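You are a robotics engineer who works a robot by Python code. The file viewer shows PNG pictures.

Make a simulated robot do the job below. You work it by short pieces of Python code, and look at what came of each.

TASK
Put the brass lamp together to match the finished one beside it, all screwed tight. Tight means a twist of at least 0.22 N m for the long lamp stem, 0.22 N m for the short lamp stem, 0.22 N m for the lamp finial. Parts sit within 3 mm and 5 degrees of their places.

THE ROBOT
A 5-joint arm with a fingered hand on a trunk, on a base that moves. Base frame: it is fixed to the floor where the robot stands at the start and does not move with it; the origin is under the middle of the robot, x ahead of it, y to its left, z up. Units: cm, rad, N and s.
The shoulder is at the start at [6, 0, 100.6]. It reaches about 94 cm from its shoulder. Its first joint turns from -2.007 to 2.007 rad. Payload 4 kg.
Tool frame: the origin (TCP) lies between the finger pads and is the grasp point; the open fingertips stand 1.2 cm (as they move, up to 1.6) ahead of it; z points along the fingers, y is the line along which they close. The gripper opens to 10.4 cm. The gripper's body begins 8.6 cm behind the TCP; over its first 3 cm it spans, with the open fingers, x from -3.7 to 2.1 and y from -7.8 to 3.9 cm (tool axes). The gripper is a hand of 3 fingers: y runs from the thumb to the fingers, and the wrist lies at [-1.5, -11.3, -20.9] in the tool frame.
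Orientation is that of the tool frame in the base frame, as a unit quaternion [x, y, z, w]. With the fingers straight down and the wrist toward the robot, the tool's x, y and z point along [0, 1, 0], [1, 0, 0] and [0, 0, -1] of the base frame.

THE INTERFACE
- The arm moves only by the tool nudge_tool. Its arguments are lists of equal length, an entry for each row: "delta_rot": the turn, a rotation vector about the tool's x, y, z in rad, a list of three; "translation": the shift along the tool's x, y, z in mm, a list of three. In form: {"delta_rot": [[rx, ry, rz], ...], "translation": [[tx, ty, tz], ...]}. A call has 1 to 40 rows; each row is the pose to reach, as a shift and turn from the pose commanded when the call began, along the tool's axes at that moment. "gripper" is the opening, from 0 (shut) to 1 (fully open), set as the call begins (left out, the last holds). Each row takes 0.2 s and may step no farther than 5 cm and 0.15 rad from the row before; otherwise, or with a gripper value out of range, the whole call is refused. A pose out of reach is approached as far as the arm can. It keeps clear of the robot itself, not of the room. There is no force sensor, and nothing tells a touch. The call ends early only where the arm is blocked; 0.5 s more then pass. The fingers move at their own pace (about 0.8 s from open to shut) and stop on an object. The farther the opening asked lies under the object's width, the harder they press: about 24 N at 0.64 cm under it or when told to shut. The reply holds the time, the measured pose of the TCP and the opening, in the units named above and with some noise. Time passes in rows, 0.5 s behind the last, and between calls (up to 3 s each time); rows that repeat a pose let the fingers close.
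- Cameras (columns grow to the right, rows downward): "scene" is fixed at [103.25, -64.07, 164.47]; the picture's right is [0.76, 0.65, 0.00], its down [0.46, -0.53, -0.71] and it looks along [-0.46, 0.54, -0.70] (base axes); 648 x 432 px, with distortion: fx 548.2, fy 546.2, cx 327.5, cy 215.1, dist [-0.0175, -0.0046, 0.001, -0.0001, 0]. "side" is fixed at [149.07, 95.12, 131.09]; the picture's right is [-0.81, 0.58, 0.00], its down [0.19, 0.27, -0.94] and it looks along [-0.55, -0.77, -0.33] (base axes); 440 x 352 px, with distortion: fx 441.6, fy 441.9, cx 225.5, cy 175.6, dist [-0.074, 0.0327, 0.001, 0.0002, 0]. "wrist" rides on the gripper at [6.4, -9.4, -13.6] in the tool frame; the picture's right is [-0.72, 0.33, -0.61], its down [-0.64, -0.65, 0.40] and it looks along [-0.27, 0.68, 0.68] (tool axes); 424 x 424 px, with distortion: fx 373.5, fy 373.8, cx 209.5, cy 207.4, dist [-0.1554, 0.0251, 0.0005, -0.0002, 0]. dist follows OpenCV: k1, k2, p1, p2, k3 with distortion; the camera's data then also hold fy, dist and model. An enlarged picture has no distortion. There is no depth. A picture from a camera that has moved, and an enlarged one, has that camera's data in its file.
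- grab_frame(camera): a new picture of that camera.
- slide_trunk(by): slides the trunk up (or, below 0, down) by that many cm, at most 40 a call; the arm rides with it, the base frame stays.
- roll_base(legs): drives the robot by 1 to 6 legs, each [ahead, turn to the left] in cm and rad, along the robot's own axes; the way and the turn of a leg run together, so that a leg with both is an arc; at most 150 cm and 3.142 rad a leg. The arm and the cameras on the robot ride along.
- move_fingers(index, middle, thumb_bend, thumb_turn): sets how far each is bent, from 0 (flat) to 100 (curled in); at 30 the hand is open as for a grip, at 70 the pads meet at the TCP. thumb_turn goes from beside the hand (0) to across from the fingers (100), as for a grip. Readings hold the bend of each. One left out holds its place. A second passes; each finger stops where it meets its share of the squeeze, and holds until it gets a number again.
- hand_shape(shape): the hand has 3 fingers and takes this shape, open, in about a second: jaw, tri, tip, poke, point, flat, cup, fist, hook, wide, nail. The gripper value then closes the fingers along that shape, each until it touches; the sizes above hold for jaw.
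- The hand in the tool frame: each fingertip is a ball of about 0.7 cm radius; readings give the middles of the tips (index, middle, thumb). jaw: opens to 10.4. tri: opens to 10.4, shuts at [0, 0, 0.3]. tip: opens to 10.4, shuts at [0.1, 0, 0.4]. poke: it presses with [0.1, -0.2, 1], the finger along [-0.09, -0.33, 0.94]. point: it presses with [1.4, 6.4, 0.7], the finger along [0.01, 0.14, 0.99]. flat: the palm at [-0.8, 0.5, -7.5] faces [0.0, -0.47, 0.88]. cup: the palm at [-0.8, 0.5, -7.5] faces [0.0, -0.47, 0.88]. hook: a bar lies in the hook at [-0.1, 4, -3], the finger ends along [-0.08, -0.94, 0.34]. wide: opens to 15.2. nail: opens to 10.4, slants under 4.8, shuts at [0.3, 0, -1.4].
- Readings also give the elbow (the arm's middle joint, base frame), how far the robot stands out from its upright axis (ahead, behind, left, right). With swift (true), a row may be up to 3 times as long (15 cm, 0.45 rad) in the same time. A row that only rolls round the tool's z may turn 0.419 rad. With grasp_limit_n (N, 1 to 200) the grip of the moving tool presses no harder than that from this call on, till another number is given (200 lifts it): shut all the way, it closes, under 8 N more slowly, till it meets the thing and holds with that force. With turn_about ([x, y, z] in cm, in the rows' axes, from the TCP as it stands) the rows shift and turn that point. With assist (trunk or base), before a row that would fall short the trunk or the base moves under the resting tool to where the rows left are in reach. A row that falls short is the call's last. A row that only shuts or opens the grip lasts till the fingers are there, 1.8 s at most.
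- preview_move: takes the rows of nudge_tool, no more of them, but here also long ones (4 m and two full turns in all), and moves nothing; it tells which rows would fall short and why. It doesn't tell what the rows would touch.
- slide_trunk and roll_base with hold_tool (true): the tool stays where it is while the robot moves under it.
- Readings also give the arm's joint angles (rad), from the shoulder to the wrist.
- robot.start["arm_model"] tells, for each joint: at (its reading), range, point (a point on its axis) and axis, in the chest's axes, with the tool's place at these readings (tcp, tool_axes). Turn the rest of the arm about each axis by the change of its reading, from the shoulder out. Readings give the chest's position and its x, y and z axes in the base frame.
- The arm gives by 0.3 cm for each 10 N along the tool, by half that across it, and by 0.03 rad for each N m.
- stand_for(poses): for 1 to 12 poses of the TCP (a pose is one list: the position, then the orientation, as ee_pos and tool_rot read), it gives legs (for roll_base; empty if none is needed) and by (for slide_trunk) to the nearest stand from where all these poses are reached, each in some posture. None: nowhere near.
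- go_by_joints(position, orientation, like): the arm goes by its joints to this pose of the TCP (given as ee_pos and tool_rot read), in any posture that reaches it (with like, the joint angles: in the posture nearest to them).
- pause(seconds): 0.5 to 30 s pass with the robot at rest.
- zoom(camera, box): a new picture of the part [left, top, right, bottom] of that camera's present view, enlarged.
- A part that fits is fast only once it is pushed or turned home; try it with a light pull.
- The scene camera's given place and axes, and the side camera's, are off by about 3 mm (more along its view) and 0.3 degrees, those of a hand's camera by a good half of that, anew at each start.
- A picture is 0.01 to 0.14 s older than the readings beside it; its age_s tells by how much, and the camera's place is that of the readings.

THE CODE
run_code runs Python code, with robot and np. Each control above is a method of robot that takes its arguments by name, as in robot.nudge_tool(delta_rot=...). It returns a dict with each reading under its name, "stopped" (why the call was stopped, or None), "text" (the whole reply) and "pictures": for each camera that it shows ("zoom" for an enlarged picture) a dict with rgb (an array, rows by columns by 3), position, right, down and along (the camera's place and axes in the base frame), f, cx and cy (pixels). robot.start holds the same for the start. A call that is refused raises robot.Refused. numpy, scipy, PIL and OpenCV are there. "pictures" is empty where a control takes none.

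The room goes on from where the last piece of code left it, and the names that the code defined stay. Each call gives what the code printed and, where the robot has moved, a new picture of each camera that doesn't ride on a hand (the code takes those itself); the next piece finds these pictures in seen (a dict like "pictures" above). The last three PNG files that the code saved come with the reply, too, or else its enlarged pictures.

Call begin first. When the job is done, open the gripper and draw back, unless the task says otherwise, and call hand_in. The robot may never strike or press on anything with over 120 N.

Request:
begin()

```text
The code runs in /workdir/runs/start0.
t: 0.0
ee_pos: [21.99, -35.06, 101.87]
tool_rot: [0.982, 0.187, 0.004, 0.0]
opening: 10.36
shape: jaw
bend: [30.0, 30.0, 30.0, 97.0]
fingertips: [[0.65, 5.78, 0.33], [-1.11, 5.89, 0.36], [-0.07, -5.92, 0.18]]
joint angles: [1.183, -0.307, 0.0, 2.304, 0.0, 0.499, 0.014]
elbow: [3.38, 6.07, 133.89]
trunk travel left (down, up): [-51.9, 47.1]
robot x, y, heading: [0.03, -0.01, -0.001]
stands out: [28.6, 28.6, 32.6, 42.8]
chest position: [-0.1, -0.02, 100.57]
chest axes: [[1.0, 0.0, 0.0], [0.0, 1.0, 0.0], [0.0, 0.0, 1.0]]
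at 0 s; pictures: scene, side
```

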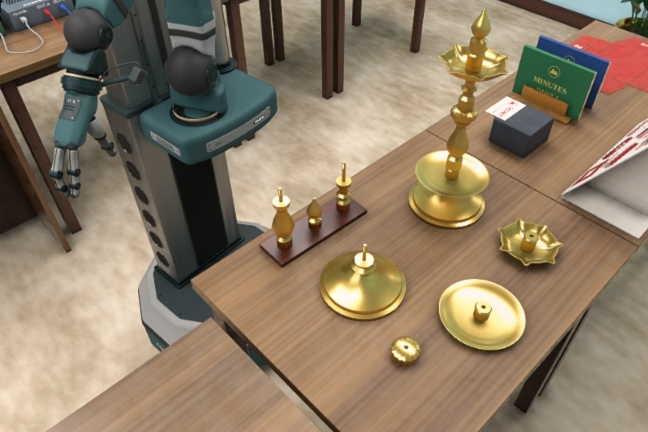

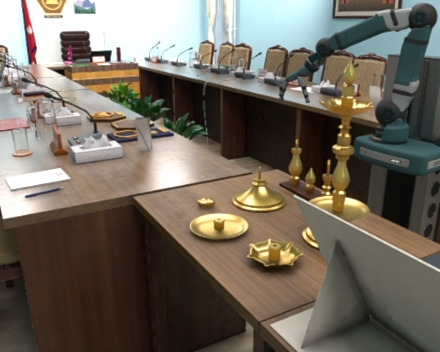

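```python
import json
print(robot.start.keys())
print(robot.start['arm_model'])
print(robot.start['text'])
from PIL import Image
def save(p,name,scale=1):
    im=Image.fromarray(p['rgb'])
    if scale!=1: im=im.resize((int(im.width*scale),int(im.height*scale)),Image.LANCZOS)
    im.save(name)
z1=robot.zoom(camera='scene',box=[390,0,540,230])['pictures']['zoom']
z2=robot.zoom(camera='scene',box=[250,150,390,280])['pictures']['zoom']
z3=robot.zoom(camera='scene',box=[310,200,580,380])['pictures']['zoom']
for z in (z1,z2,z3): print({k:(v if k!='rgb' else v.shape) for k,v in z.items()})
save(z1,'a.png');save(z2,'b.png');save(z3,'c.png')
```

```text
dict_keys(['stopped', 'text', 't', 'ee_pos', 'tool_rot', 'opening', 'shape', 'bend', 'fingertips', 'joint angles', 'elbow', 'trunk travel left (down, up)', 'robot x, y, heading', 'stands out', 'chest position', 'chest axes', 'pictures', 'arm_model'])
{'at': [1.18351, -0.30805, 0.0, 2.30436, 0.0, 0.49934, 0.01361], 'range': [[-1.95477, 1.95477], [-0.31416, 2.70526], [0.0, 0.0], [0.03491, 2.56563], [0.0, 0.0], [-2.00713, 2.00713], [-3.00197, 3.00197]], 'point': [[6.0, 0.0, -9.99], [6.0, 0.0, 0.01], [4.84, 2.85, 9.71], [3.46, 6.22, 33.48], [7.95, -4.78, 32.2], [16.24, -25.11, 22.24], [17.84, -29.01, 16.65]], 'axis': [[0.0, 0.0, -1.0], [0.9259, 0.3777, 0.0], [0.0, 0.0, 0.0], [0.9259, 0.3777, 0.0], [0.0, 0.0, 0.0], [0.9259, 0.3777, 0.0], [0.2273, -0.5572, -0.7987]], 'slides': [False, False, False, False, False, False, False], 'tcp': [21.98, -35.04, 1.33], 'tool_axes': [[0.9299, 0.3677, 0.0082], [0.3677, -0.9299, -0.0001], [0.0075, 0.0031, -1.0]]}
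t: 0.0
ee_pos: [21.99, -35.06, 101.87]
tool_rot: [0.982, 0.187, 0.004, 0.0]
opening: 10.36
shape: jaw
bend: [30.0, 30.0, 30.0, 97.0]
fingertips: [[0.65, 5.78, 0.33], [-1.11, 5.89, 0.36], [-0.07, -5.92, 0.18]]
joint angles: [1.183, -0.307, 0.0, 2.304, 0.0, 0.499, 0.014]
elbow: [3.38, 6.07, 133.89]
trunk travel left (down, up): [-51.9, 47.1]
robot x, y, heading: [0.03, -0.01, -0.001]
stands out: [28.6, 28.6, 32.6, 42.8]
chest position: [-0.1, -0.02, 100.57]
chest axes: [[1.0, 0.0, 0.0], [0.0, 1.0, 0.0], [0.0, 0.0, 1.0]]
{'position': array([103.25, -64.07, 164.47]), 'right': array([0.7598, 0.6502, 0.    ]), 'down': array([ 0.4555, -0.5323, -0.7136]), 'along': array([-0.464 ,  0.5422, -0.7005]), 'f': 1028.9, 'cx': 64.5, 'cy': 408.2, 'age_s': 0.046, 'rgb': (436, 648, 3)}
{'position': array([103.25, -64.07, 164.47]), 'right': array([0.7598, 0.6502, 0.    ]), 'down': array([ 0.4555, -0.5323, -0.7136]), 'along': array([-0.464 ,  0.5422, -0.7005]), 'f': 1832.4, 'cx': 349.1, 'cy': 218.4, 'age_s': 0.046, 'rgb': (436, 648, 3)}
{'position': array([103.25, -64.07, 164.47]), 'right': array([0.7598, 0.6502, 0.    ]), 'down': array([ 0.4555, -0.5323, -0.7136]), 'along': array([-0.464 ,  0.5422, -0.7005]), 'f': 1309.1, 'cx': 41.8, 'cy': 37.8, 'age_s': 0.046, 'rgb': (436, 648, 3)}
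at 0 s; pictures: a.png, b.png, c.png
```

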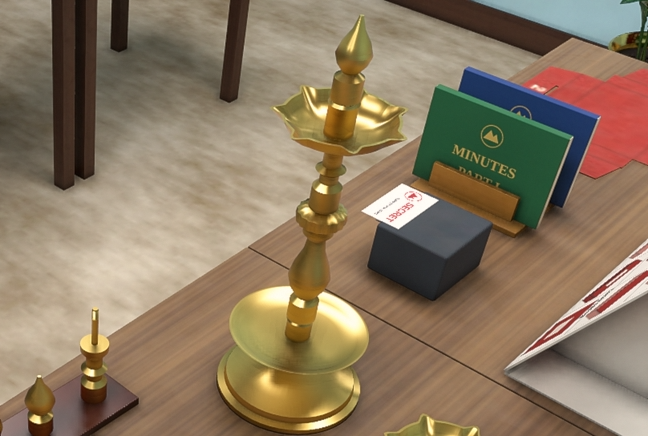

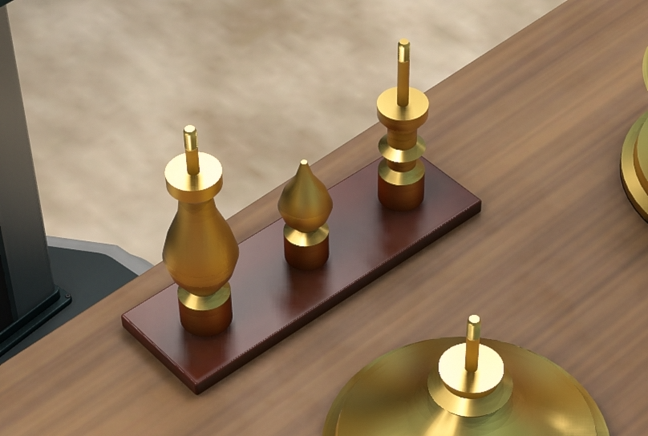

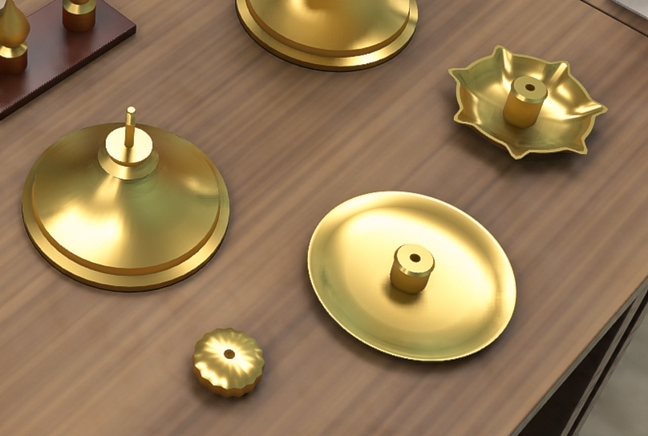

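```python
z1=robot.zoom(camera='side',box=[290,50,400,160])['pictures']['zoom']
z2=robot.zoom(camera='side',box=[270,130,390,250])['pictures']['zoom']
z3=robot.zoom(camera='side',box=[180,150,320,280])['pictures']['zoom']
for z in (z1,z2,z3): print({k:(v if k!='rgb' else v.shape) for k,v in z.items()})
save(z1,'a.png',2);save(z2,'b.png',2);save(z3,'c.png',2)
print({k:(v if k!='rgb' else v.shape) for k,v in robot.start['pictures']['side'].items()})
```

```text
{'position': array([149.07,  95.12, 131.09]), 'right': array([-0.8127,  0.5827,  0.    ]), 'down': array([ 0.1908,  0.2661, -0.9449]), 'along': array([-0.5506, -0.7679, -0.3274]), 'f': 1381.4, 'cx': -158.6, 'cy': 399.4, 'age_s': 0.02, 'rgb': (351, 440, 3)}
{'position': array([149.07,  95.12, 131.09]), 'right': array([-0.8127,  0.5827,  0.    ]), 'down': array([ 0.1908,  0.2661, -0.9449]), 'along': array([-0.5506, -0.7679, -0.3274]), 'f': 1278.0, 'cx': -85.2, 'cy': 133.3, 'age_s': 0.02, 'rgb': (351, 440, 3)}
{'position': array([149.07,  95.12, 131.09]), 'right': array([-0.8127,  0.5827,  0.    ]), 'down': array([ 0.1908,  0.2661, -0.9449]), 'along': array([-0.5506, -0.7679, -0.3274]), 'f': 1185.1, 'cx': 153.5, 'cy': 68.8, 'age_s': 0.02, 'rgb': (351, 440, 3)}
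{'position': array([149.07,  95.12, 131.09]), 'right': array([-0.8127,  0.5827,  0.    ]), 'down': array([ 0.1908,  0.2661, -0.9449]), 'along': array([-0.5506, -0.7679, -0.3274]), 'f': 441.6, 'cx': 225.5, 'cy': 175.6, 'fy': 441.9, 'dist': array([-0.074 ,  0.0327,  0.001 ,  0.0002,  0.    ]), 'model': 'radial', 'age_s': 0.02, 'rgb': (352, 440, 3)}
at 0 s; pictures: a.png, b.png, c.png
```

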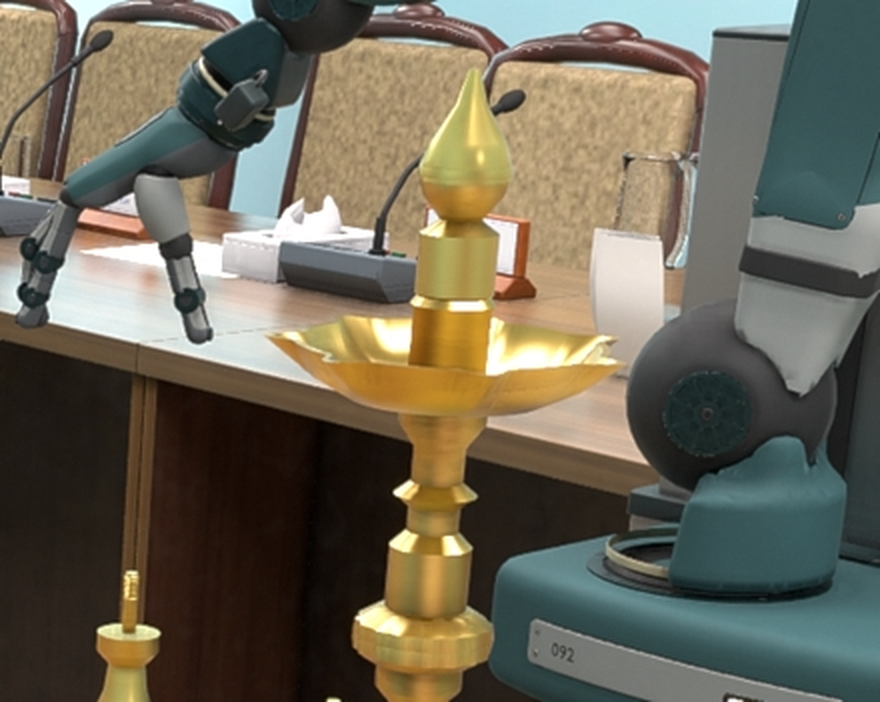

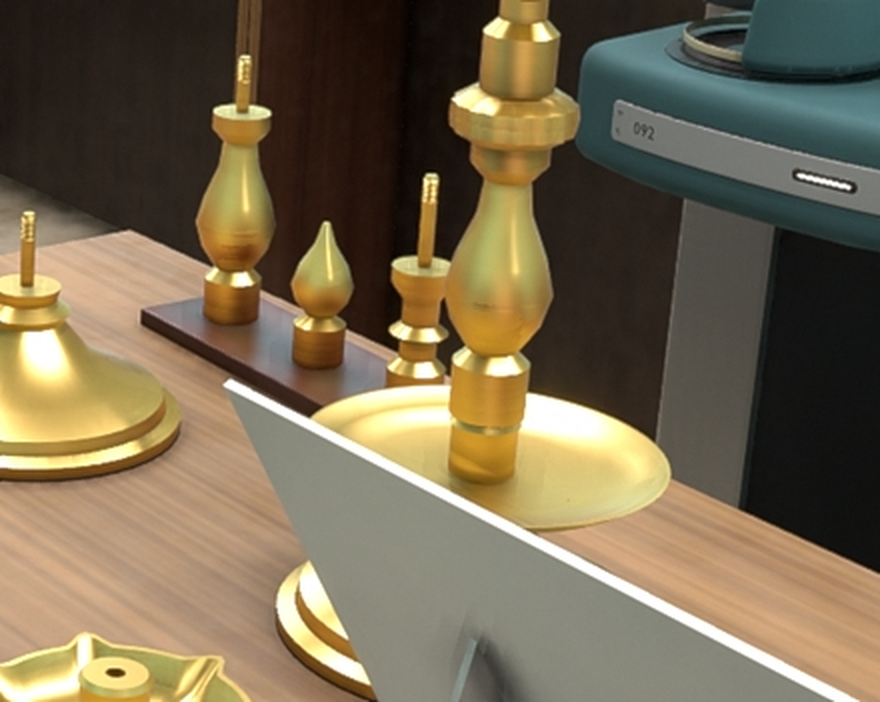

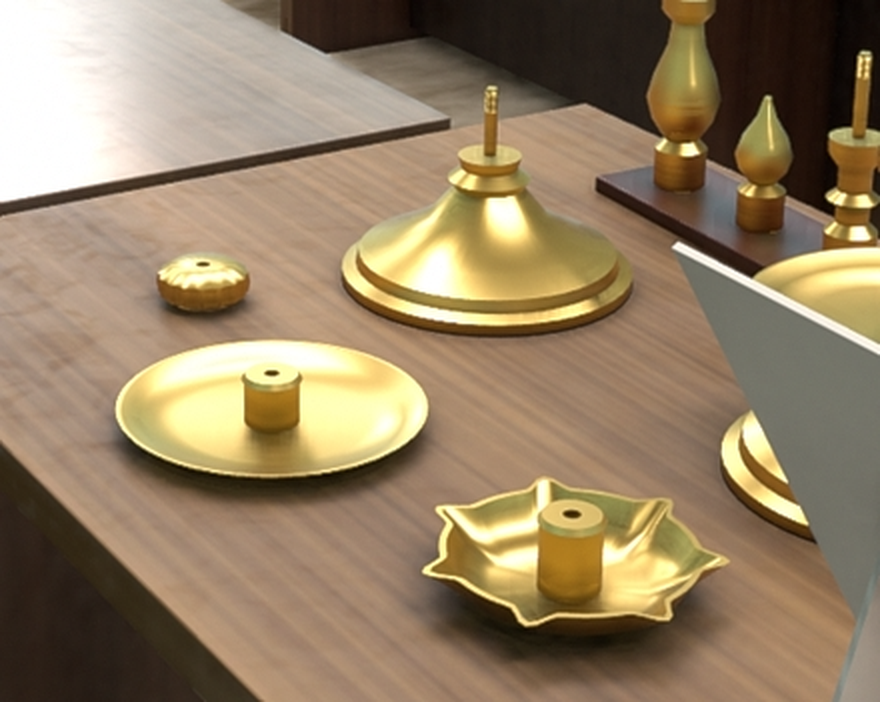

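```python
import time, cv2
from scipy.spatial.transform import Rotation as Rot
np.set_printoptions(precision=3,suppress=True,linewidth=160)
def cam_R(p): 
    R=np.array([p['right'],p['down'],p['along']],float)
    return R
def proj(p,X):
    X=np.atleast_2d(np.array(X,float)); c=(X-np.array(p['position']))@cam_R(p).T
    x=c[:,0]/c[:,2]; y=c[:,1]/c[:,2]
    if 'dist' in p and p['dist'] is not None:
        k1,k2,p1,p2,k3=p['dist']; r2=x*x+y*y; rad=1+k1*r2+k2*r2*r2+k3*r2**3
        x,y=x*rad+2*p1*x*y+p2*(r2+2*x*x), y*rad+p1*(r2+2*y*y)+2*p2*x*y
    return np.stack([p['f']*x+p['cx'],p.get('fy',p['f'])*y+p['cy']],1)
def ray(p,uv):
    x=(uv[0]-p['cx'])/p['f']; y=(uv[1]-p['cy'])/p.get('fy',p['f'])
    if 'dist' in p and p['dist'] is not None:
        x,y=cv2.undistortPoints(np.array([[[x,y]]],float),np.eye(3),np.array(p['dist'],float))[0,0]
    d=np.array([x,y,1])@cam_R(p); return np.array(p['position'],float),d/np.linalg.norm(d)
def tri(*obs):
    A=np.zeros((3,3));b=np.zeros(3);rs=[]
    for p,uv in obs:
        o,d=ray(p,uv);M=np.eye(3)-np.outer(d,d);A+=M;b+=M@o;rs.append((o,M))
    X=np.linalg.solve(A,b);return X,[round(float(np.linalg.norm(M@(X-o))),3) for o,M in rs]
def onz(p,uv,z):
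    o,d=ray(p,uv);return o+d*(z-o[2])/d[2]
S0=robot.start['pictures']['scene'];D0=robot.start['pictures']['side']
sa=dict(S0);
def mk(base,f,cx,cy): 
    return dict(position=base['position'],right=base['right'],down=base['down'],along=base['along'],f=f,cx=cx,cy=cy)
s1=mk(S0,1028.9,64.5,408.2);s2=mk(S0,1832.4,349.1,218.4);s3=mk(S0,1309.1,41.8,37.8)
d1=mk(D0,1381.4,-158.6,399.4);d2=mk(D0,1278.0,-85.2,133.3);d3=mk(D0,1185.1,153.5,68.8)
h=lambda u,v:((u+.5)/2-.5,(v+.5)/2-.5)
print('base stud top',tri((s2,(474,319)),(d3,h(491,88))))
print('base shoulder',tri((s2,(471,367)),(d3,h(490,154))))
print('long top',tri((s2,(190,129)),(d2,h(245,57))))
print('long shoulder',tri((s2,(193,172)),(d2,h(242,111))))
print('finial top',tri((s2,(304,161)),(d2,h(327,222))))
print('short top',tri((s2,(404,43)),(d2,h(431,176))))
print('short shoulder',tri((s2,(402,103)),(d2,h(425,264))))
print('tray hole',tri((s3,(415,258)),(d3,h(272,373))))
print('bead hole',tri((s3,(229.5,354)),(d3,h(203,264))))
print('dish hole',tri((s3,(530,87)),(d3,h(571,514))))
print('ref top',tri((s1,(362,15)),(d1,h(475,69))))
print('table corner',tri((S0,(191,280)),(d3,h(583,103))))
print('stand corner',tri((s2,(196,385)),(d3,h(597,178))))
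```

```text
base stud top (array([63.13 , -6.437, 88.15 ]), [0.162, 0.162])
base shoulder (array([63.123, -6.407, 84.029]), [0.185, 0.185])
long top (array([44.216, -9.389, 93.474]), [0.118, 0.118])
long shoulder (array([44.213, -9.439, 90.14 ]), [0.163, 0.163])
finial top (array([45.434, -0.953, 85.75 ]), [0.111, 0.111])
short top (array([46.65 ,  7.412, 90.806]), [0.093, 0.093])
short shoulder (array([46.602,  7.413, 85.785]), [0.129, 0.129])
tray hole (array([85.23 ,  2.521, 79.058]), [0.263, 0.263])
bead hole (array([ 78.795, -13.845,  78.235]), [0.257, 0.257])
dish hole (array([84.159, 24.685, 80.183]), [0.156, 0.156])
ref top (array([ 62.967,  25.862, 123.164]), [0.095, 0.095])
table corner (array([ 35.63 , -28.318,  76.074]), [0.144, 0.144])
stand corner (array([ 47.538, -13.746,  77.024]), [0.162, 0.162])
at 0 s; pictures: none, as the robot has not moved
```

```python
from PIL import ImageDraw
BASECAM={'scene':S0,'side':D0}
def zoom_at(cam,X,mag=6):
    b=BASECAM[cam];H,W=b['rgb'].shape[:2]
    u,v=proj(b,X)[0];w=W/mag/2;hh=H/mag/2
    u=min(max(u,w),W-w);v=min(max(v,hh),H-hh)
    return robot.zoom(camera=cam,box=[float(u-w),float(v-hh),float(u+w),float(v+hh)])['pictures']['zoom']
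def vplane(cam,C,wid,z0,z1,res=40,pics=None,mag=6):
    """resample zooms on the vertical plane through C facing the camera. returns img, lateral dir"""
    b=BASECAM[cam];d=np.array(C[:2])-np.array(b['position'][:2]);d/=np.linalg.norm(d)
    lat=np.array([d[1],-d[0],0])
    us=np.arange(-wid/2*res,wid/2*res+1)/res; zs=z1-np.arange(0,(z1-z0)*res+1)/res
    U,Z=np.meshgrid(us,zs);P=np.array([C[0],C[1],0])+U[...,None]*lat+Z[...,None]*np.array([0,0,1.])
    out=np.zeros(U.shape+(3,),np.uint8);done=np.zeros(U.shape,bool)
    if pics is None:
        pics=[];n=int(np.ceil((z1-z0)/(16 if cam=='side' else 18)*mag/6))
        for i in range(n): pics.append(zoom_at(cam,[C[0],C[1],z0+(i+.5)*(z1-z0)/n],mag))
    for p in pics:
        uv=proj(p,P.reshape(-1,3)).reshape(U.shape+(2,)).astype(np.float32)
        im=cv2.remap(p['rgb'],uv[...,0],uv[...,1],cv2.INTER_CUBIC)
        H,W=p['rgb'].shape[:2];ok=(uv[...,0]>1)&(uv[...,0]<W-2)&(uv[...,1]>1)&(uv[...,1]<H-2)&~done
        out[ok]=im[ok];done|=ok
    return out,lat,pics
def ticks(img,wid,z0,z1,res=40,center=True):
    im=Image.fromarray(img);d=ImageDraw.Draw(im)
    for z in range(int(np.ceil(z0)),int(z1)+1):
        y=(z1-z)*res;d.line([0,y,12,y],fill=(0,255,255));d.text((14,y-5),str(z),fill=(0,255,255))
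        d.line([im.width-10,y,im.width,y],fill=(0,255,255))
        if center: d.line([wid/2*res-2,y,wid/2*res+2,y],fill=(255,0,0)); d.line([wid/2*res,y-2,wid/2*res,y+2],fill=(255,0,0))
    for u in range(-int(wid/2),int(wid/2)+1):
        x=(u+wid/2)*res;d.line([x,0,x,10],fill=(0,255,255));d.line([x,im.height-10,x,im.height],fill=(0,255,255))
    return im
def hcat(ims):
    W=sum(i.width for i in ims)+4*len(ims);H=max(i.height for i in ims);o=Image.new('RGB',(W,H));x=0
    for i in ims:o.paste(i,(x,0));x+=i.width+4
    return o
def vcat(ims):
    H=sum(i.height for i in ims)+4*len(ims);W=max(i.width for i in ims);o=Image.new('RGB',(W,H));x=0
    for i in ims:o.paste(i,(0,x));x+=i.height+4
    return o
def vv(cam,C,wid,z0,z1,res=40,**k):
    return ticks(vplane(cam,C,wid,z0,z1,res,**k)[0],wid,z0,z1,res)
PB=np.array([63.13,-6.42]);PL=np.array([44.21,-9.41]);PF=np.array([45.43,-0.95]);PS=np.array([46.62,7.41]);PT=np.array([85.23,2.52]);PBe=np.array([78.8,-13.85]);PD=np.array([84.16,24.69]);PR=np.array([62.97,25.86])
hcat([vv('side',PL,7,75,95),vv('side',PF,7,75,95),vv('side',PS,7,75,95),vv('side',PB,7,75,95)]).save('a.png')
hcat([vv('side',PR,16,100,124),vv('side',PR,16,78,102)]).save('b.png')
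vcat([hcat([vv('side',PT,20,73,83),vv('side',PBe,8,73,83)]),hcat([vv('side',PD,16,73,83)])]).save('c.png')
```

```text
at 0 s; pictures: a.png, b.png, c.png
```

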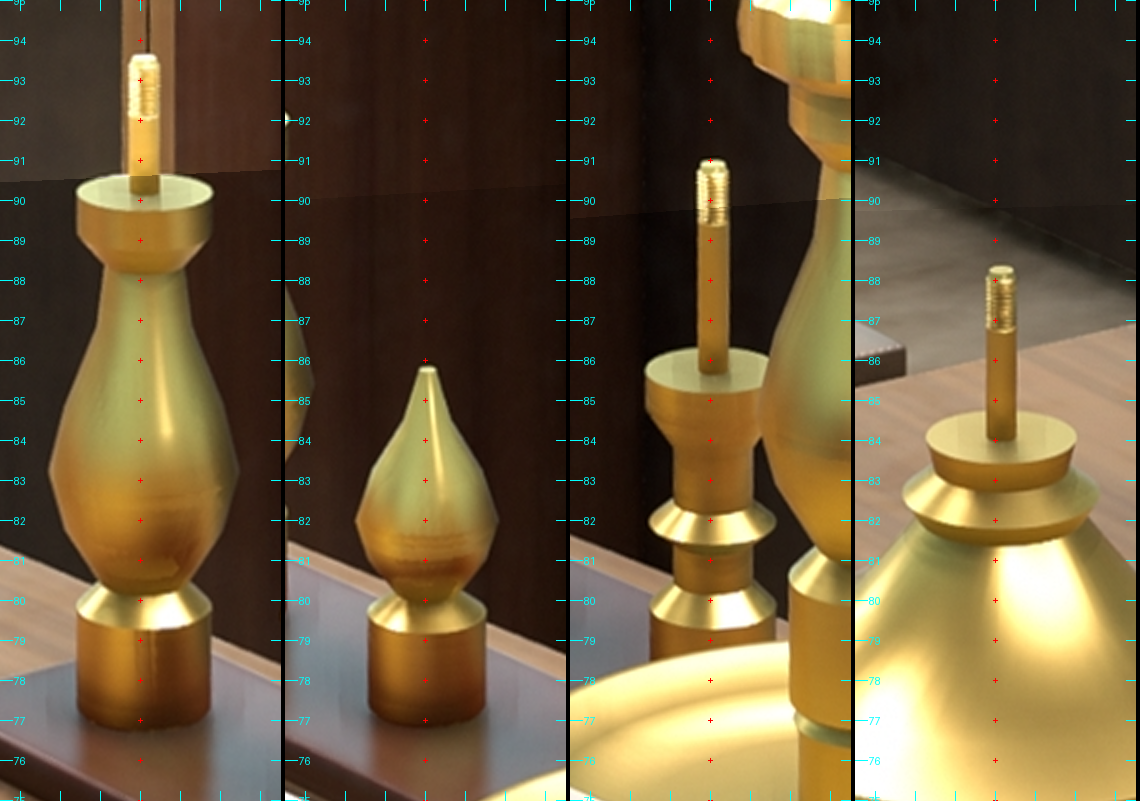

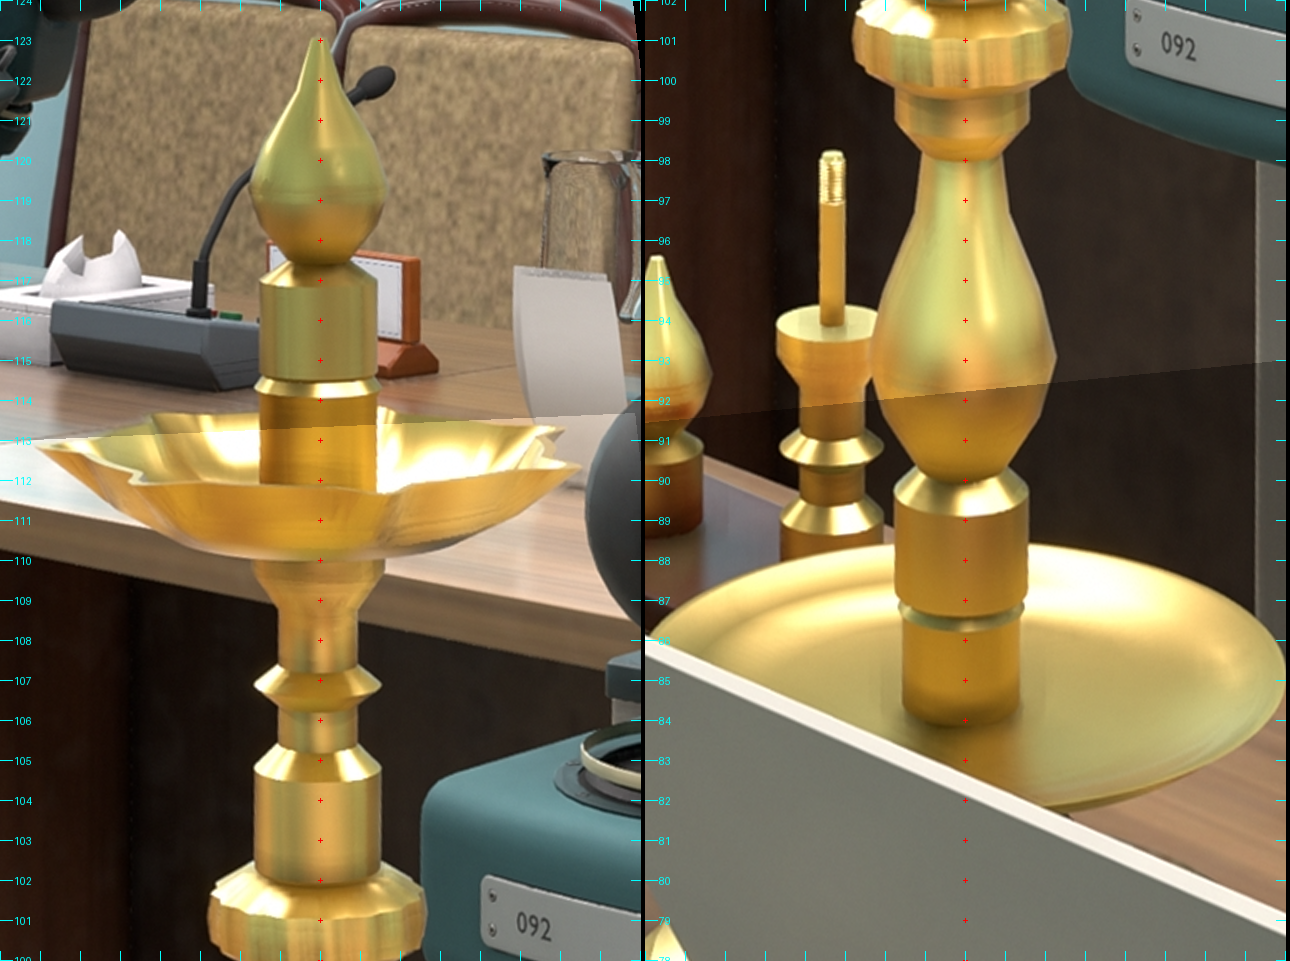

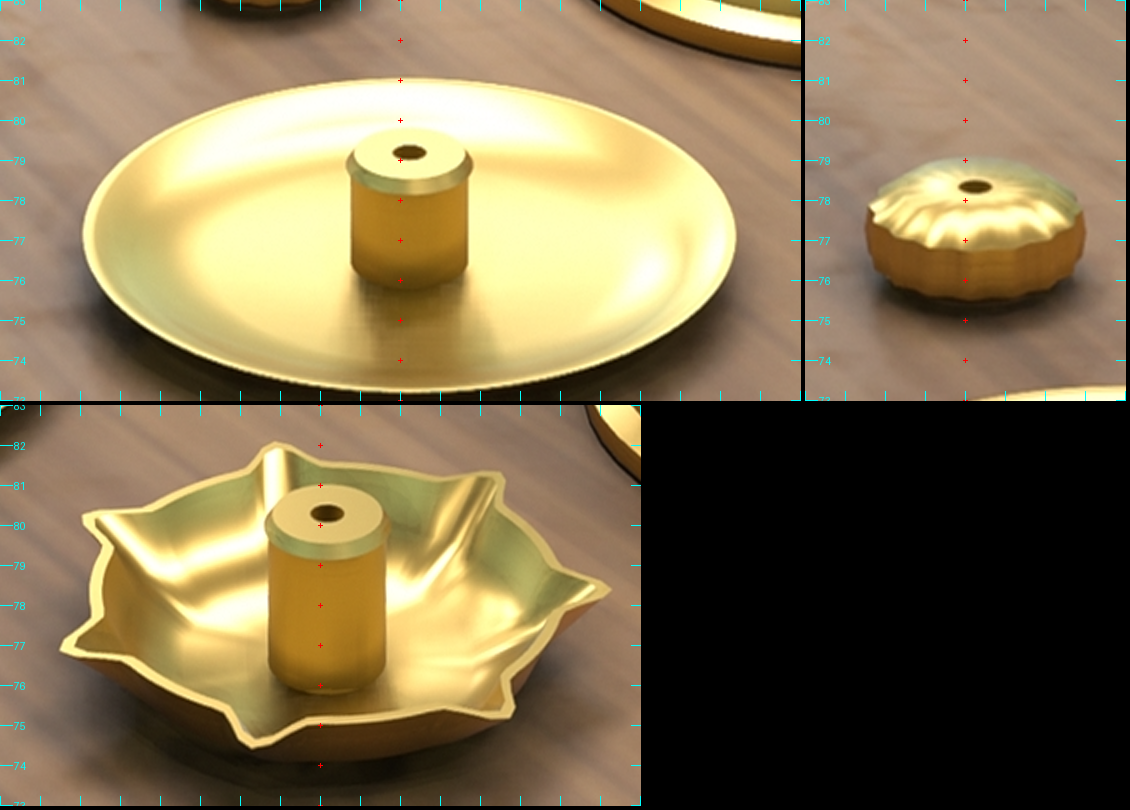

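```python
ims=[]
w=robot.grab_frame(camera='wrist')['pictures']['wrist'];save(w,'c.png',2)
print({k:(v if k!='rgb' else v.shape) for k,v in w.items()})
FP={}
for b in [0,10,20,30,40,50,60,70,80,90,100]:
    r=robot.move_fingers(index=b,middle=b,thumb_bend=10)
    print('F',b,r['bend'],r['fingertips']);FP[('F',b)]=r['fingertips']
    if b in(30,60,80,100): ims.append(Image.fromarray(zoom_at('side',[21,-33,108],6)['rgb']))
r=robot.move_fingers(index=10,middle=10)
for b in [0,10,20,30,40,50,60,70,80,90,100]:
    r=robot.move_fingers(thumb_bend=b)
    print('T',b,r['bend'],r['fingertips']);FP[('T',b)]=r['fingertips']
    if b in(30,60,80,100): ims.append(Image.fromarray(zoom_at('side',[21,-33,108],6)['rgb']))
r=robot.hand_shape(shape='jaw');print(r['text'])
vcat([hcat(ims[:4]),hcat(ims[4:])]).save('a.png')
```

```text
{'position': array([ 24.26, -23.99, 115.42]), 'right': array([-0.553, -0.568,  0.609]), 'down': array([-0.833,  0.373, -0.409]), 'along': array([ 0.005, -0.734, -0.68 ]), 'f': 373.5, 'cx': 209.5, 'cy': 207.4, 'fy': 373.8, 'dist': array([-0.155,  0.025,  0.001, -0.   ,  0.   ]), 'model': 'radial', 'age_s': 0.028, 'rgb': (424, 424, 3)}
F 0 [18.0, 5.0, 10.0, 98.0] [[0.89, 7.43, -0.46], [-1.14, 10.07, -1.36], [-0.1, -7.47, -0.46]]
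F 10 [9.0, 10.0, 11.0, 98.0] [[0.98, 8.62, -1.28], [-1.09, 9.28, -0.72], [-0.1, -7.47, -0.46]]
F 20 [19.0, 20.0, 8.0, 98.0] [[0.81, 7.32, -0.49], [-1.11, 7.66, -0.05], [-0.1, -7.47, -0.46]]
F 30 [32.0, 30.0, 6.0, 97.0] [[0.63, 5.64, 0.32], [-1.09, 5.87, 0.43], [-0.1, -7.47, -0.46]]
F 40 [30.0, 40.0, 9.0, 97.0] [[0.71, 5.72, 0.35], [-1.16, 4.63, 0.37], [-0.15, -7.49, -0.58]]
F 50 [44.0, 49.0, 7.0, 97.0] [[0.63, 4.06, 0.44], [-1.17, 3.43, 0.35], [-0.16, -7.55, -0.42]]
F 60 [59.0, 60.0, 6.0, 97.0] [[0.61, 1.89, 0.49], [-1.14, 2.05, 0.41], [-0.16, -7.55, -0.42]]
F 70 [70.0, 70.0, 6.0, 97.0] [[0.61, 0.66, 0.43], [-1.1, 0.75, 0.45], [-0.16, -7.55, -0.42]]
F 80 [76.0, 79.0, 6.0, 97.0] [[0.47, -0.62, -0.62], [-0.91, -0.94, -1.29], [-0.16, -7.55, -0.42]]
F 90 [84.0, 89.0, 7.0, 98.0] [[0.35, -1.64, -2.46], [-0.85, -1.54, -3.7], [-0.16, -7.55, -0.42]]
F 100 [92.0, 99.0, 7.0, 98.0] [[0.46, -1.68, -4.45], [-0.87, -0.86, -5.73], [-0.16, -7.55, -0.42]]
T 0 [34.0, 39.0, 0.0, 98.0] [[0.71, 5.77, -0.53], [-0.94, 5.07, -0.44], [-0.11, -7.76, -0.64]]
T 10 [18.0, 20.0, 7.0, 98.0] [[0.96, 7.83, -0.88], [-1.09, 7.73, -0.25], [-0.06, -7.48, -0.49]]
T 20 [9.0, 10.0, 25.0, 99.0] [[1.02, 8.54, -1.37], [-1.13, 9.18, -0.7], [-0.06, -6.77, -0.2]]
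T 30 [9.0, 10.0, 31.0, 98.0] [[1.02, 8.54, -1.37], [-1.17, 9.18, -0.8], [0.0, -5.81, 0.15]]
T 40 [9.0, 10.0, 33.0, 100.0] [[1.02, 8.54, -1.37], [-1.17, 9.18, -0.8], [0.46, -5.54, 0.29]]
T 50 [9.0, 10.0, 33.0, 100.0] [[1.02, 8.54, -1.37], [-1.17, 9.18, -0.8], [0.63, -5.26, 0.37]]
T 60 [9.0, 10.0, 33.0, 100.0] [[1.02, 8.54, -1.37], [-1.17, 9.18, -0.8], [0.49, -4.07, 0.54]]
T 70 [9.0, 10.0, 33.0, 100.0] [[1.02, 8.54, -1.37], [-1.17, 9.18, -0.8], [0.47, -2.35, 0.67]]
T 80 [9.0, 10.0, 85.0, 98.0] [[1.02, 8.54, -1.37], [-1.17, 9.18, -0.8], [0.61, -1.13, 0.46]]
T 90 [9.0, 10.0, 94.0, 86.0] [[1.02, 8.54, -1.37], [-1.17, 9.18, -0.8], [0.33, 1.81, -0.84]]
T 100 [9.0, 10.0, 100.0, 85.0] [[1.02, 8.54, -1.37], [-1.17, 9.18, -0.8], [0.31, 2.53, -1.39]]
t: 27.6
ee_pos: [21.99, -35.05, 101.87]
tool_rot: [0.982, 0.187, 0.004, 0.0]
opening: 10.01
shape: jaw
bend: [31.0, 30.0, 32.0, 98.0]
fingertips: [[0.62, 5.78, 0.38], [-1.11, 5.89, 0.29], [-0.07, -5.86, 0.15]]
joint angles: [1.183, -0.307, 0.0, 2.304, 0.0, 0.499, 0.014]
elbow: [3.38, 6.07, 133.89]
trunk travel left (down, up): [-51.9, 47.1]
robot x, y, heading: [0.03, -0.01, -0.001]
stands out: [28.6, 28.6, 32.6, 42.9]
chest position: [-0.1, -0.02, 100.57]
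chest axes: [[1.0, 0.0, 0.0], [0.0, 1.0, 0.0], [0.0, 0.0, 1.0]]
at 28 s; pictures: scene, side, c.png, a.png
```

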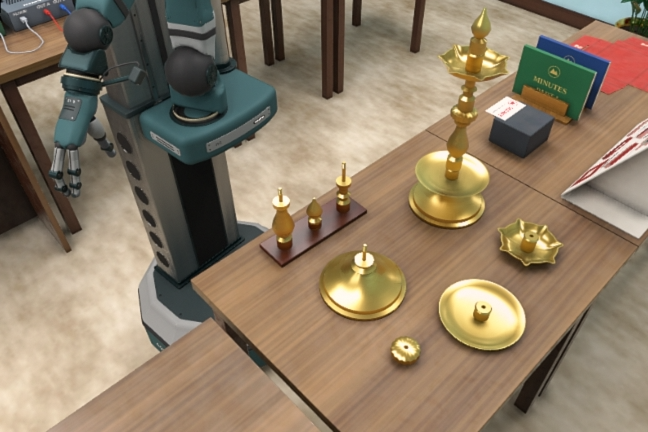

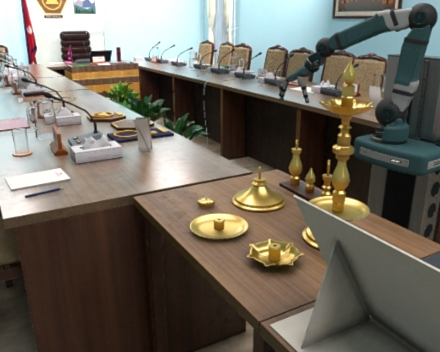

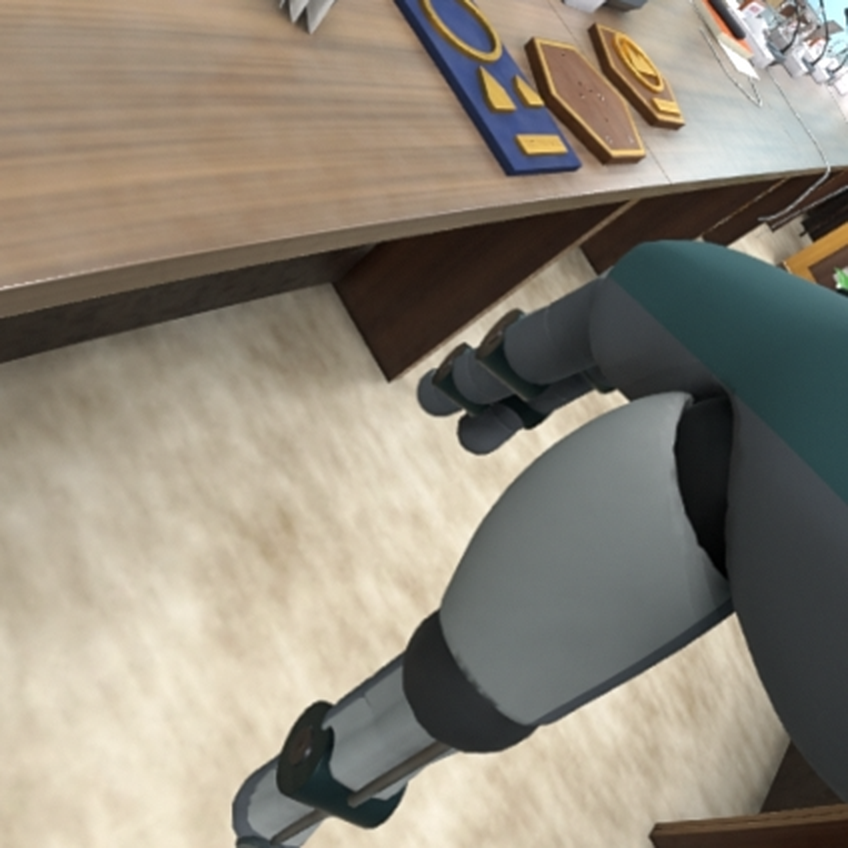

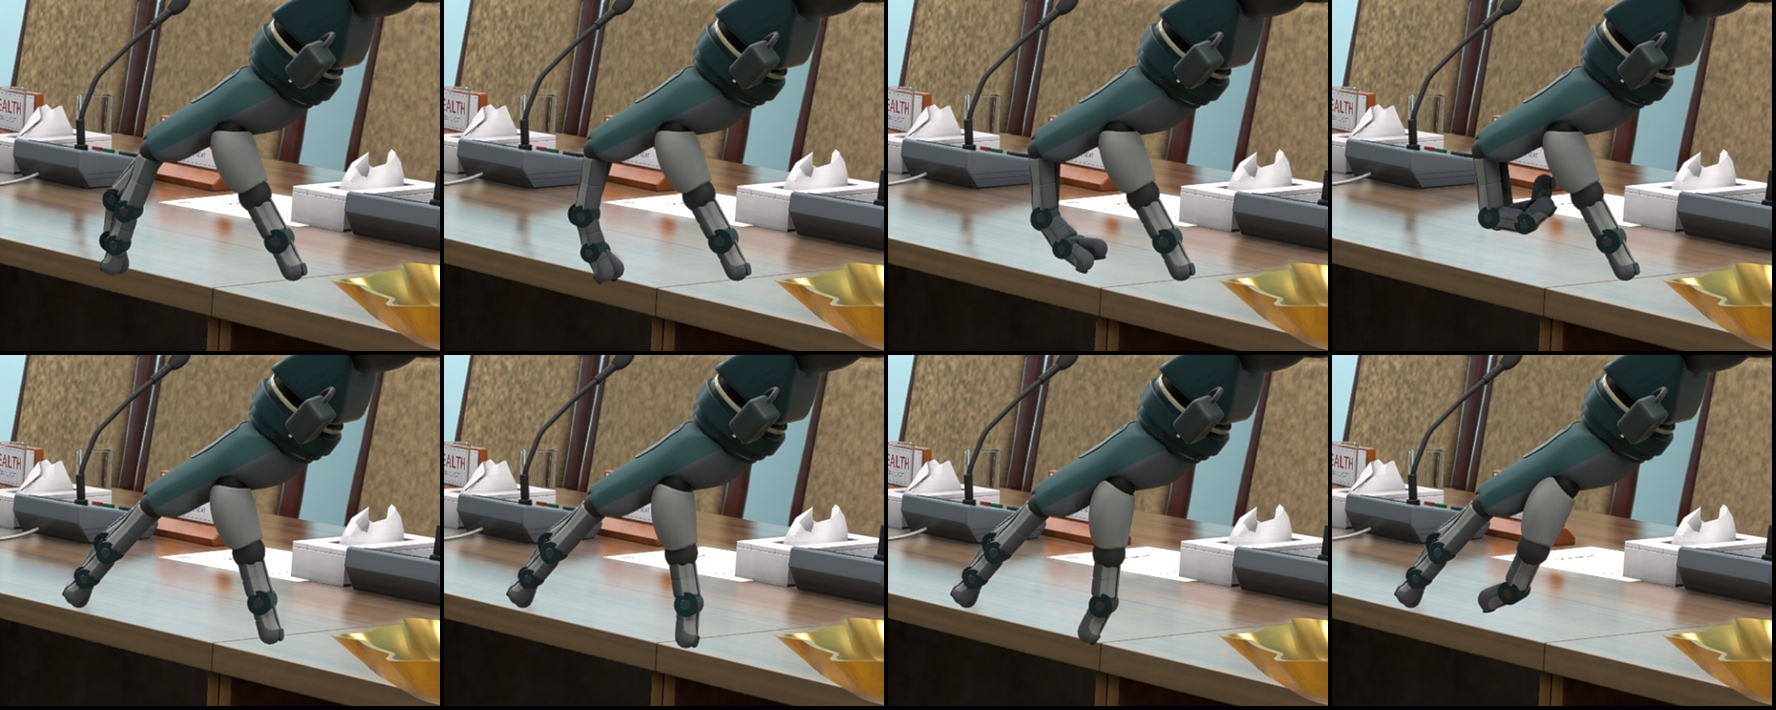

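```python
def pose(r): return np.array(r['ee_pos'],float),Rot.from_quat(r['tool_rot']).as_matrix()
def toolplane(r,cam='side',x=0,y0=-9,y1=9,z0=-14,z1=3,res=25):
    p,R=pose(r)
    pic=zoom_at(cam,p+R@np.array([x,0,-5.5]),6)
    Y,Z=np.meshgrid(y1-np.arange((y1-y0)*res)/res,z0+np.arange((z1-z0)*res)/res)
    P=p+np.stack([np.full_like(Y,x),Y,Z],-1)@R.T
    uv=proj(pic,P.reshape(-1,3)).reshape(Y.shape+(2,)).astype(np.float32)
    im=Image.fromarray(cv2.remap(pic['rgb'],uv[...,0],uv[...,1],cv2.INTER_CUBIC));d=ImageDraw.Draw(im)
    for y in range(y0+1,y1):
        for z in range(z0+1,z1):
            u=(y1-y)*res;v=(z-z0)*res;c=(255,0,0) if (y==0 or z==0) else (0,255,255)
            d.rectangle([u,v,u+1,v+1],fill=c)
    for t in r['fingertips']:
        u=(y1-t[1])*res;v=(t[2]-z0)*res;d.ellipse([u-.7*res,v-.7*res,u+.7*res,v+.7*res],outline=(255,255,0))
    return im
def grip(g,n=1,**k):
    return robot.nudge_tool(delta_rot=[[0,0,0]]*n,translation=[[0,0,0]]*n,gripper=float(g),**k)
ims=[]
for sh in ['jaw','tri','nail']:
    robot.hand_shape(shape=sh)
    for g in [0.5,0.28]:
        r=grip(g);r=robot.pause(seconds=1);print(sh,g,r['opening'],r['bend'],r['fingertips']);ims.append(toolplane(r))
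vcat([hcat(ims[0::2]),hcat(ims[1::2])]).save('a.png')
r=robot.hand_shape(shape='jaw')
```

```text
jaw 0.5 5.14 [50.0, 50.0, 51.0, 100.0] [[0.6, 3.24, 0.42], [-1.05, 3.29, 0.4], [0.0, -3.42, 0.31]]
jaw 0.28 2.79 [59.0, 59.0, 59.0, 100.0] [[0.62, 2.22, 0.47], [-1.15, 2.08, 0.38], [-0.04, -2.16, 0.24]]
tri 0.5 5.08 [50.0, 50.0, 51.0, 100.0] [[0.74, 3.32, 0.42], [-0.93, 3.25, 0.37], [0.04, -3.42, 0.36]]
tri 0.28 2.8 [59.0, 59.0, 59.0, 100.0] [[0.94, 2.19, 0.44], [-0.96, 2.09, 0.46], [-0.05, -2.34, 0.34]]
nail 0.5 5.25 [56.0, 93.0, 38.0, 100.0] [[0.03, 3.4, -1.18], [-0.86, -0.25, -4.83], [0.05, -3.29, -1.2]]
nail 0.28 2.93 [70.0, 93.0, 50.0, 100.0] [[0.24, 2.24, -1.39], [-0.86, -0.41, -4.73], [0.2, -2.23, -1.62]]
at 46 s; pictures: scene, side, a.png
```

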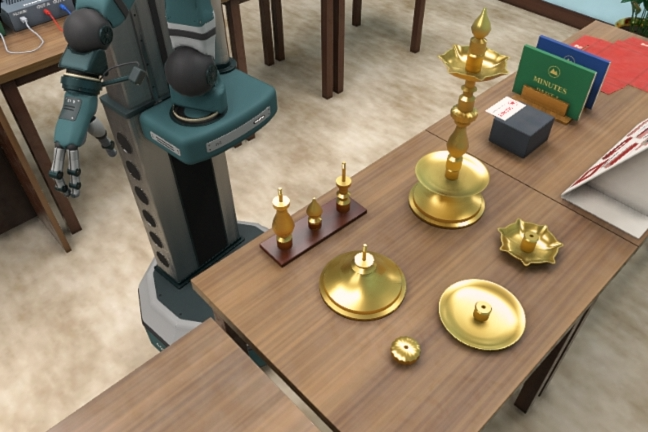

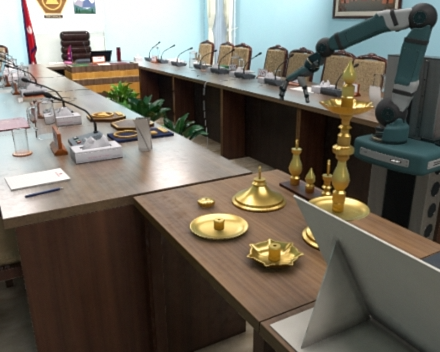

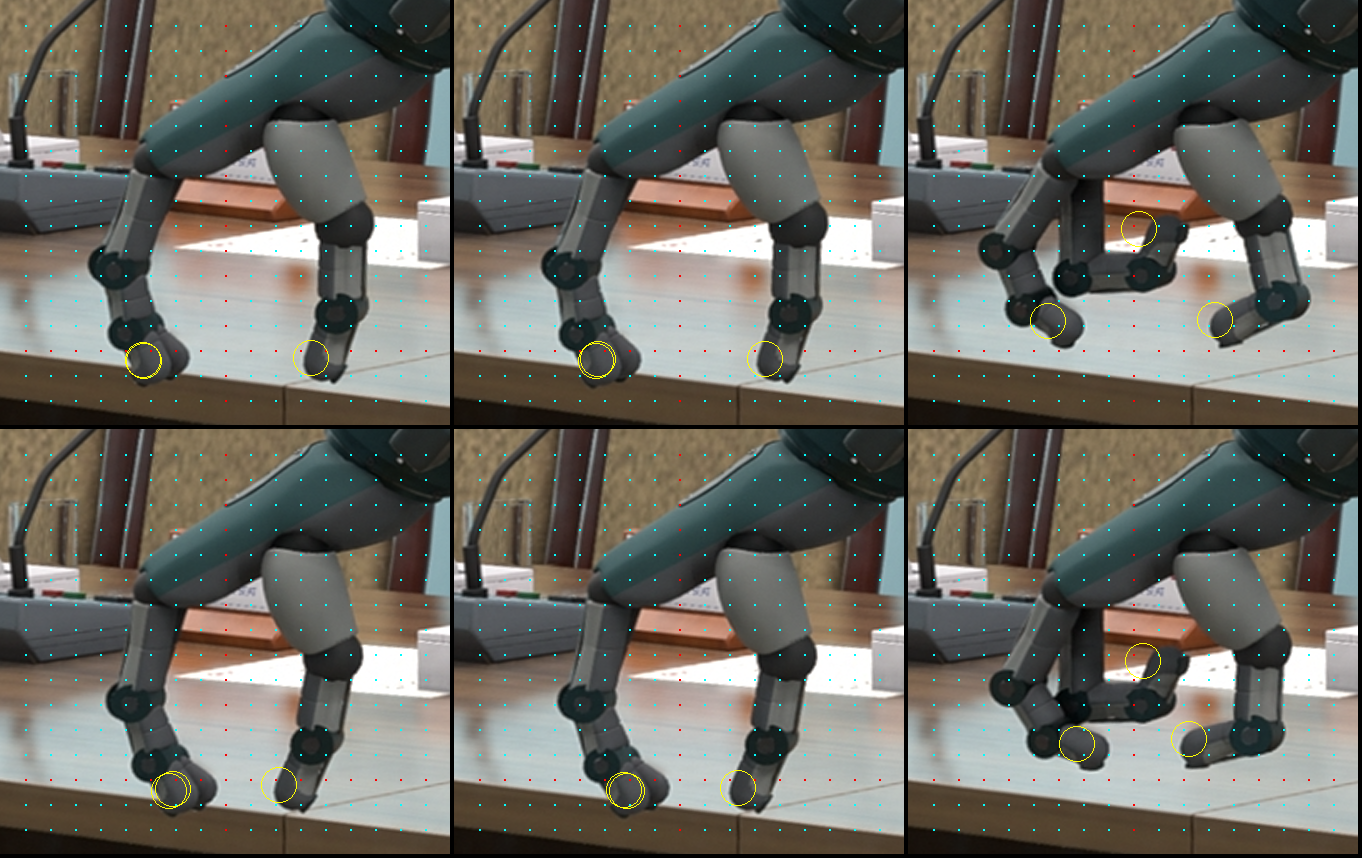

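```python
za=robot.zoom(camera='scene',box=[110,200,330,400])['pictures']['zoom'];save(za,'a.png',1.5)
zb=robot.zoom(camera='side',box=[100,170,330,352])['pictures']['zoom'];save(zb,'b.png',2)
# top-down map of the table plane
X,Y=np.meshgrid(np.arange(-10,120,.125),np.arange(70,-60,-.125))
P=np.stack([X,Y,np.full_like(X,76.05)],-1)
uv=proj(S0,P.reshape(-1,3)).reshape(X.shape+(2,)).astype(np.float32)
im=Image.fromarray(cv2.remap(S0['rgb'],uv[...,0],uv[...,1],cv2.INTER_CUBIC));d=ImageDraw.Draw(im)
for x in range(0,120,10):
    for y in range(-50,70,10):
        u=(x+10)*8;v=(70-y)*8;d.text((u+2,v),f'{x},{y}',fill=(0,255,255));d.rectangle([u-1,v-1,u+1,v+1],fill=(255,0,0))
im.save('c.png')
```

```text
at 49 s; pictures: a.png, b.png, c.png
```

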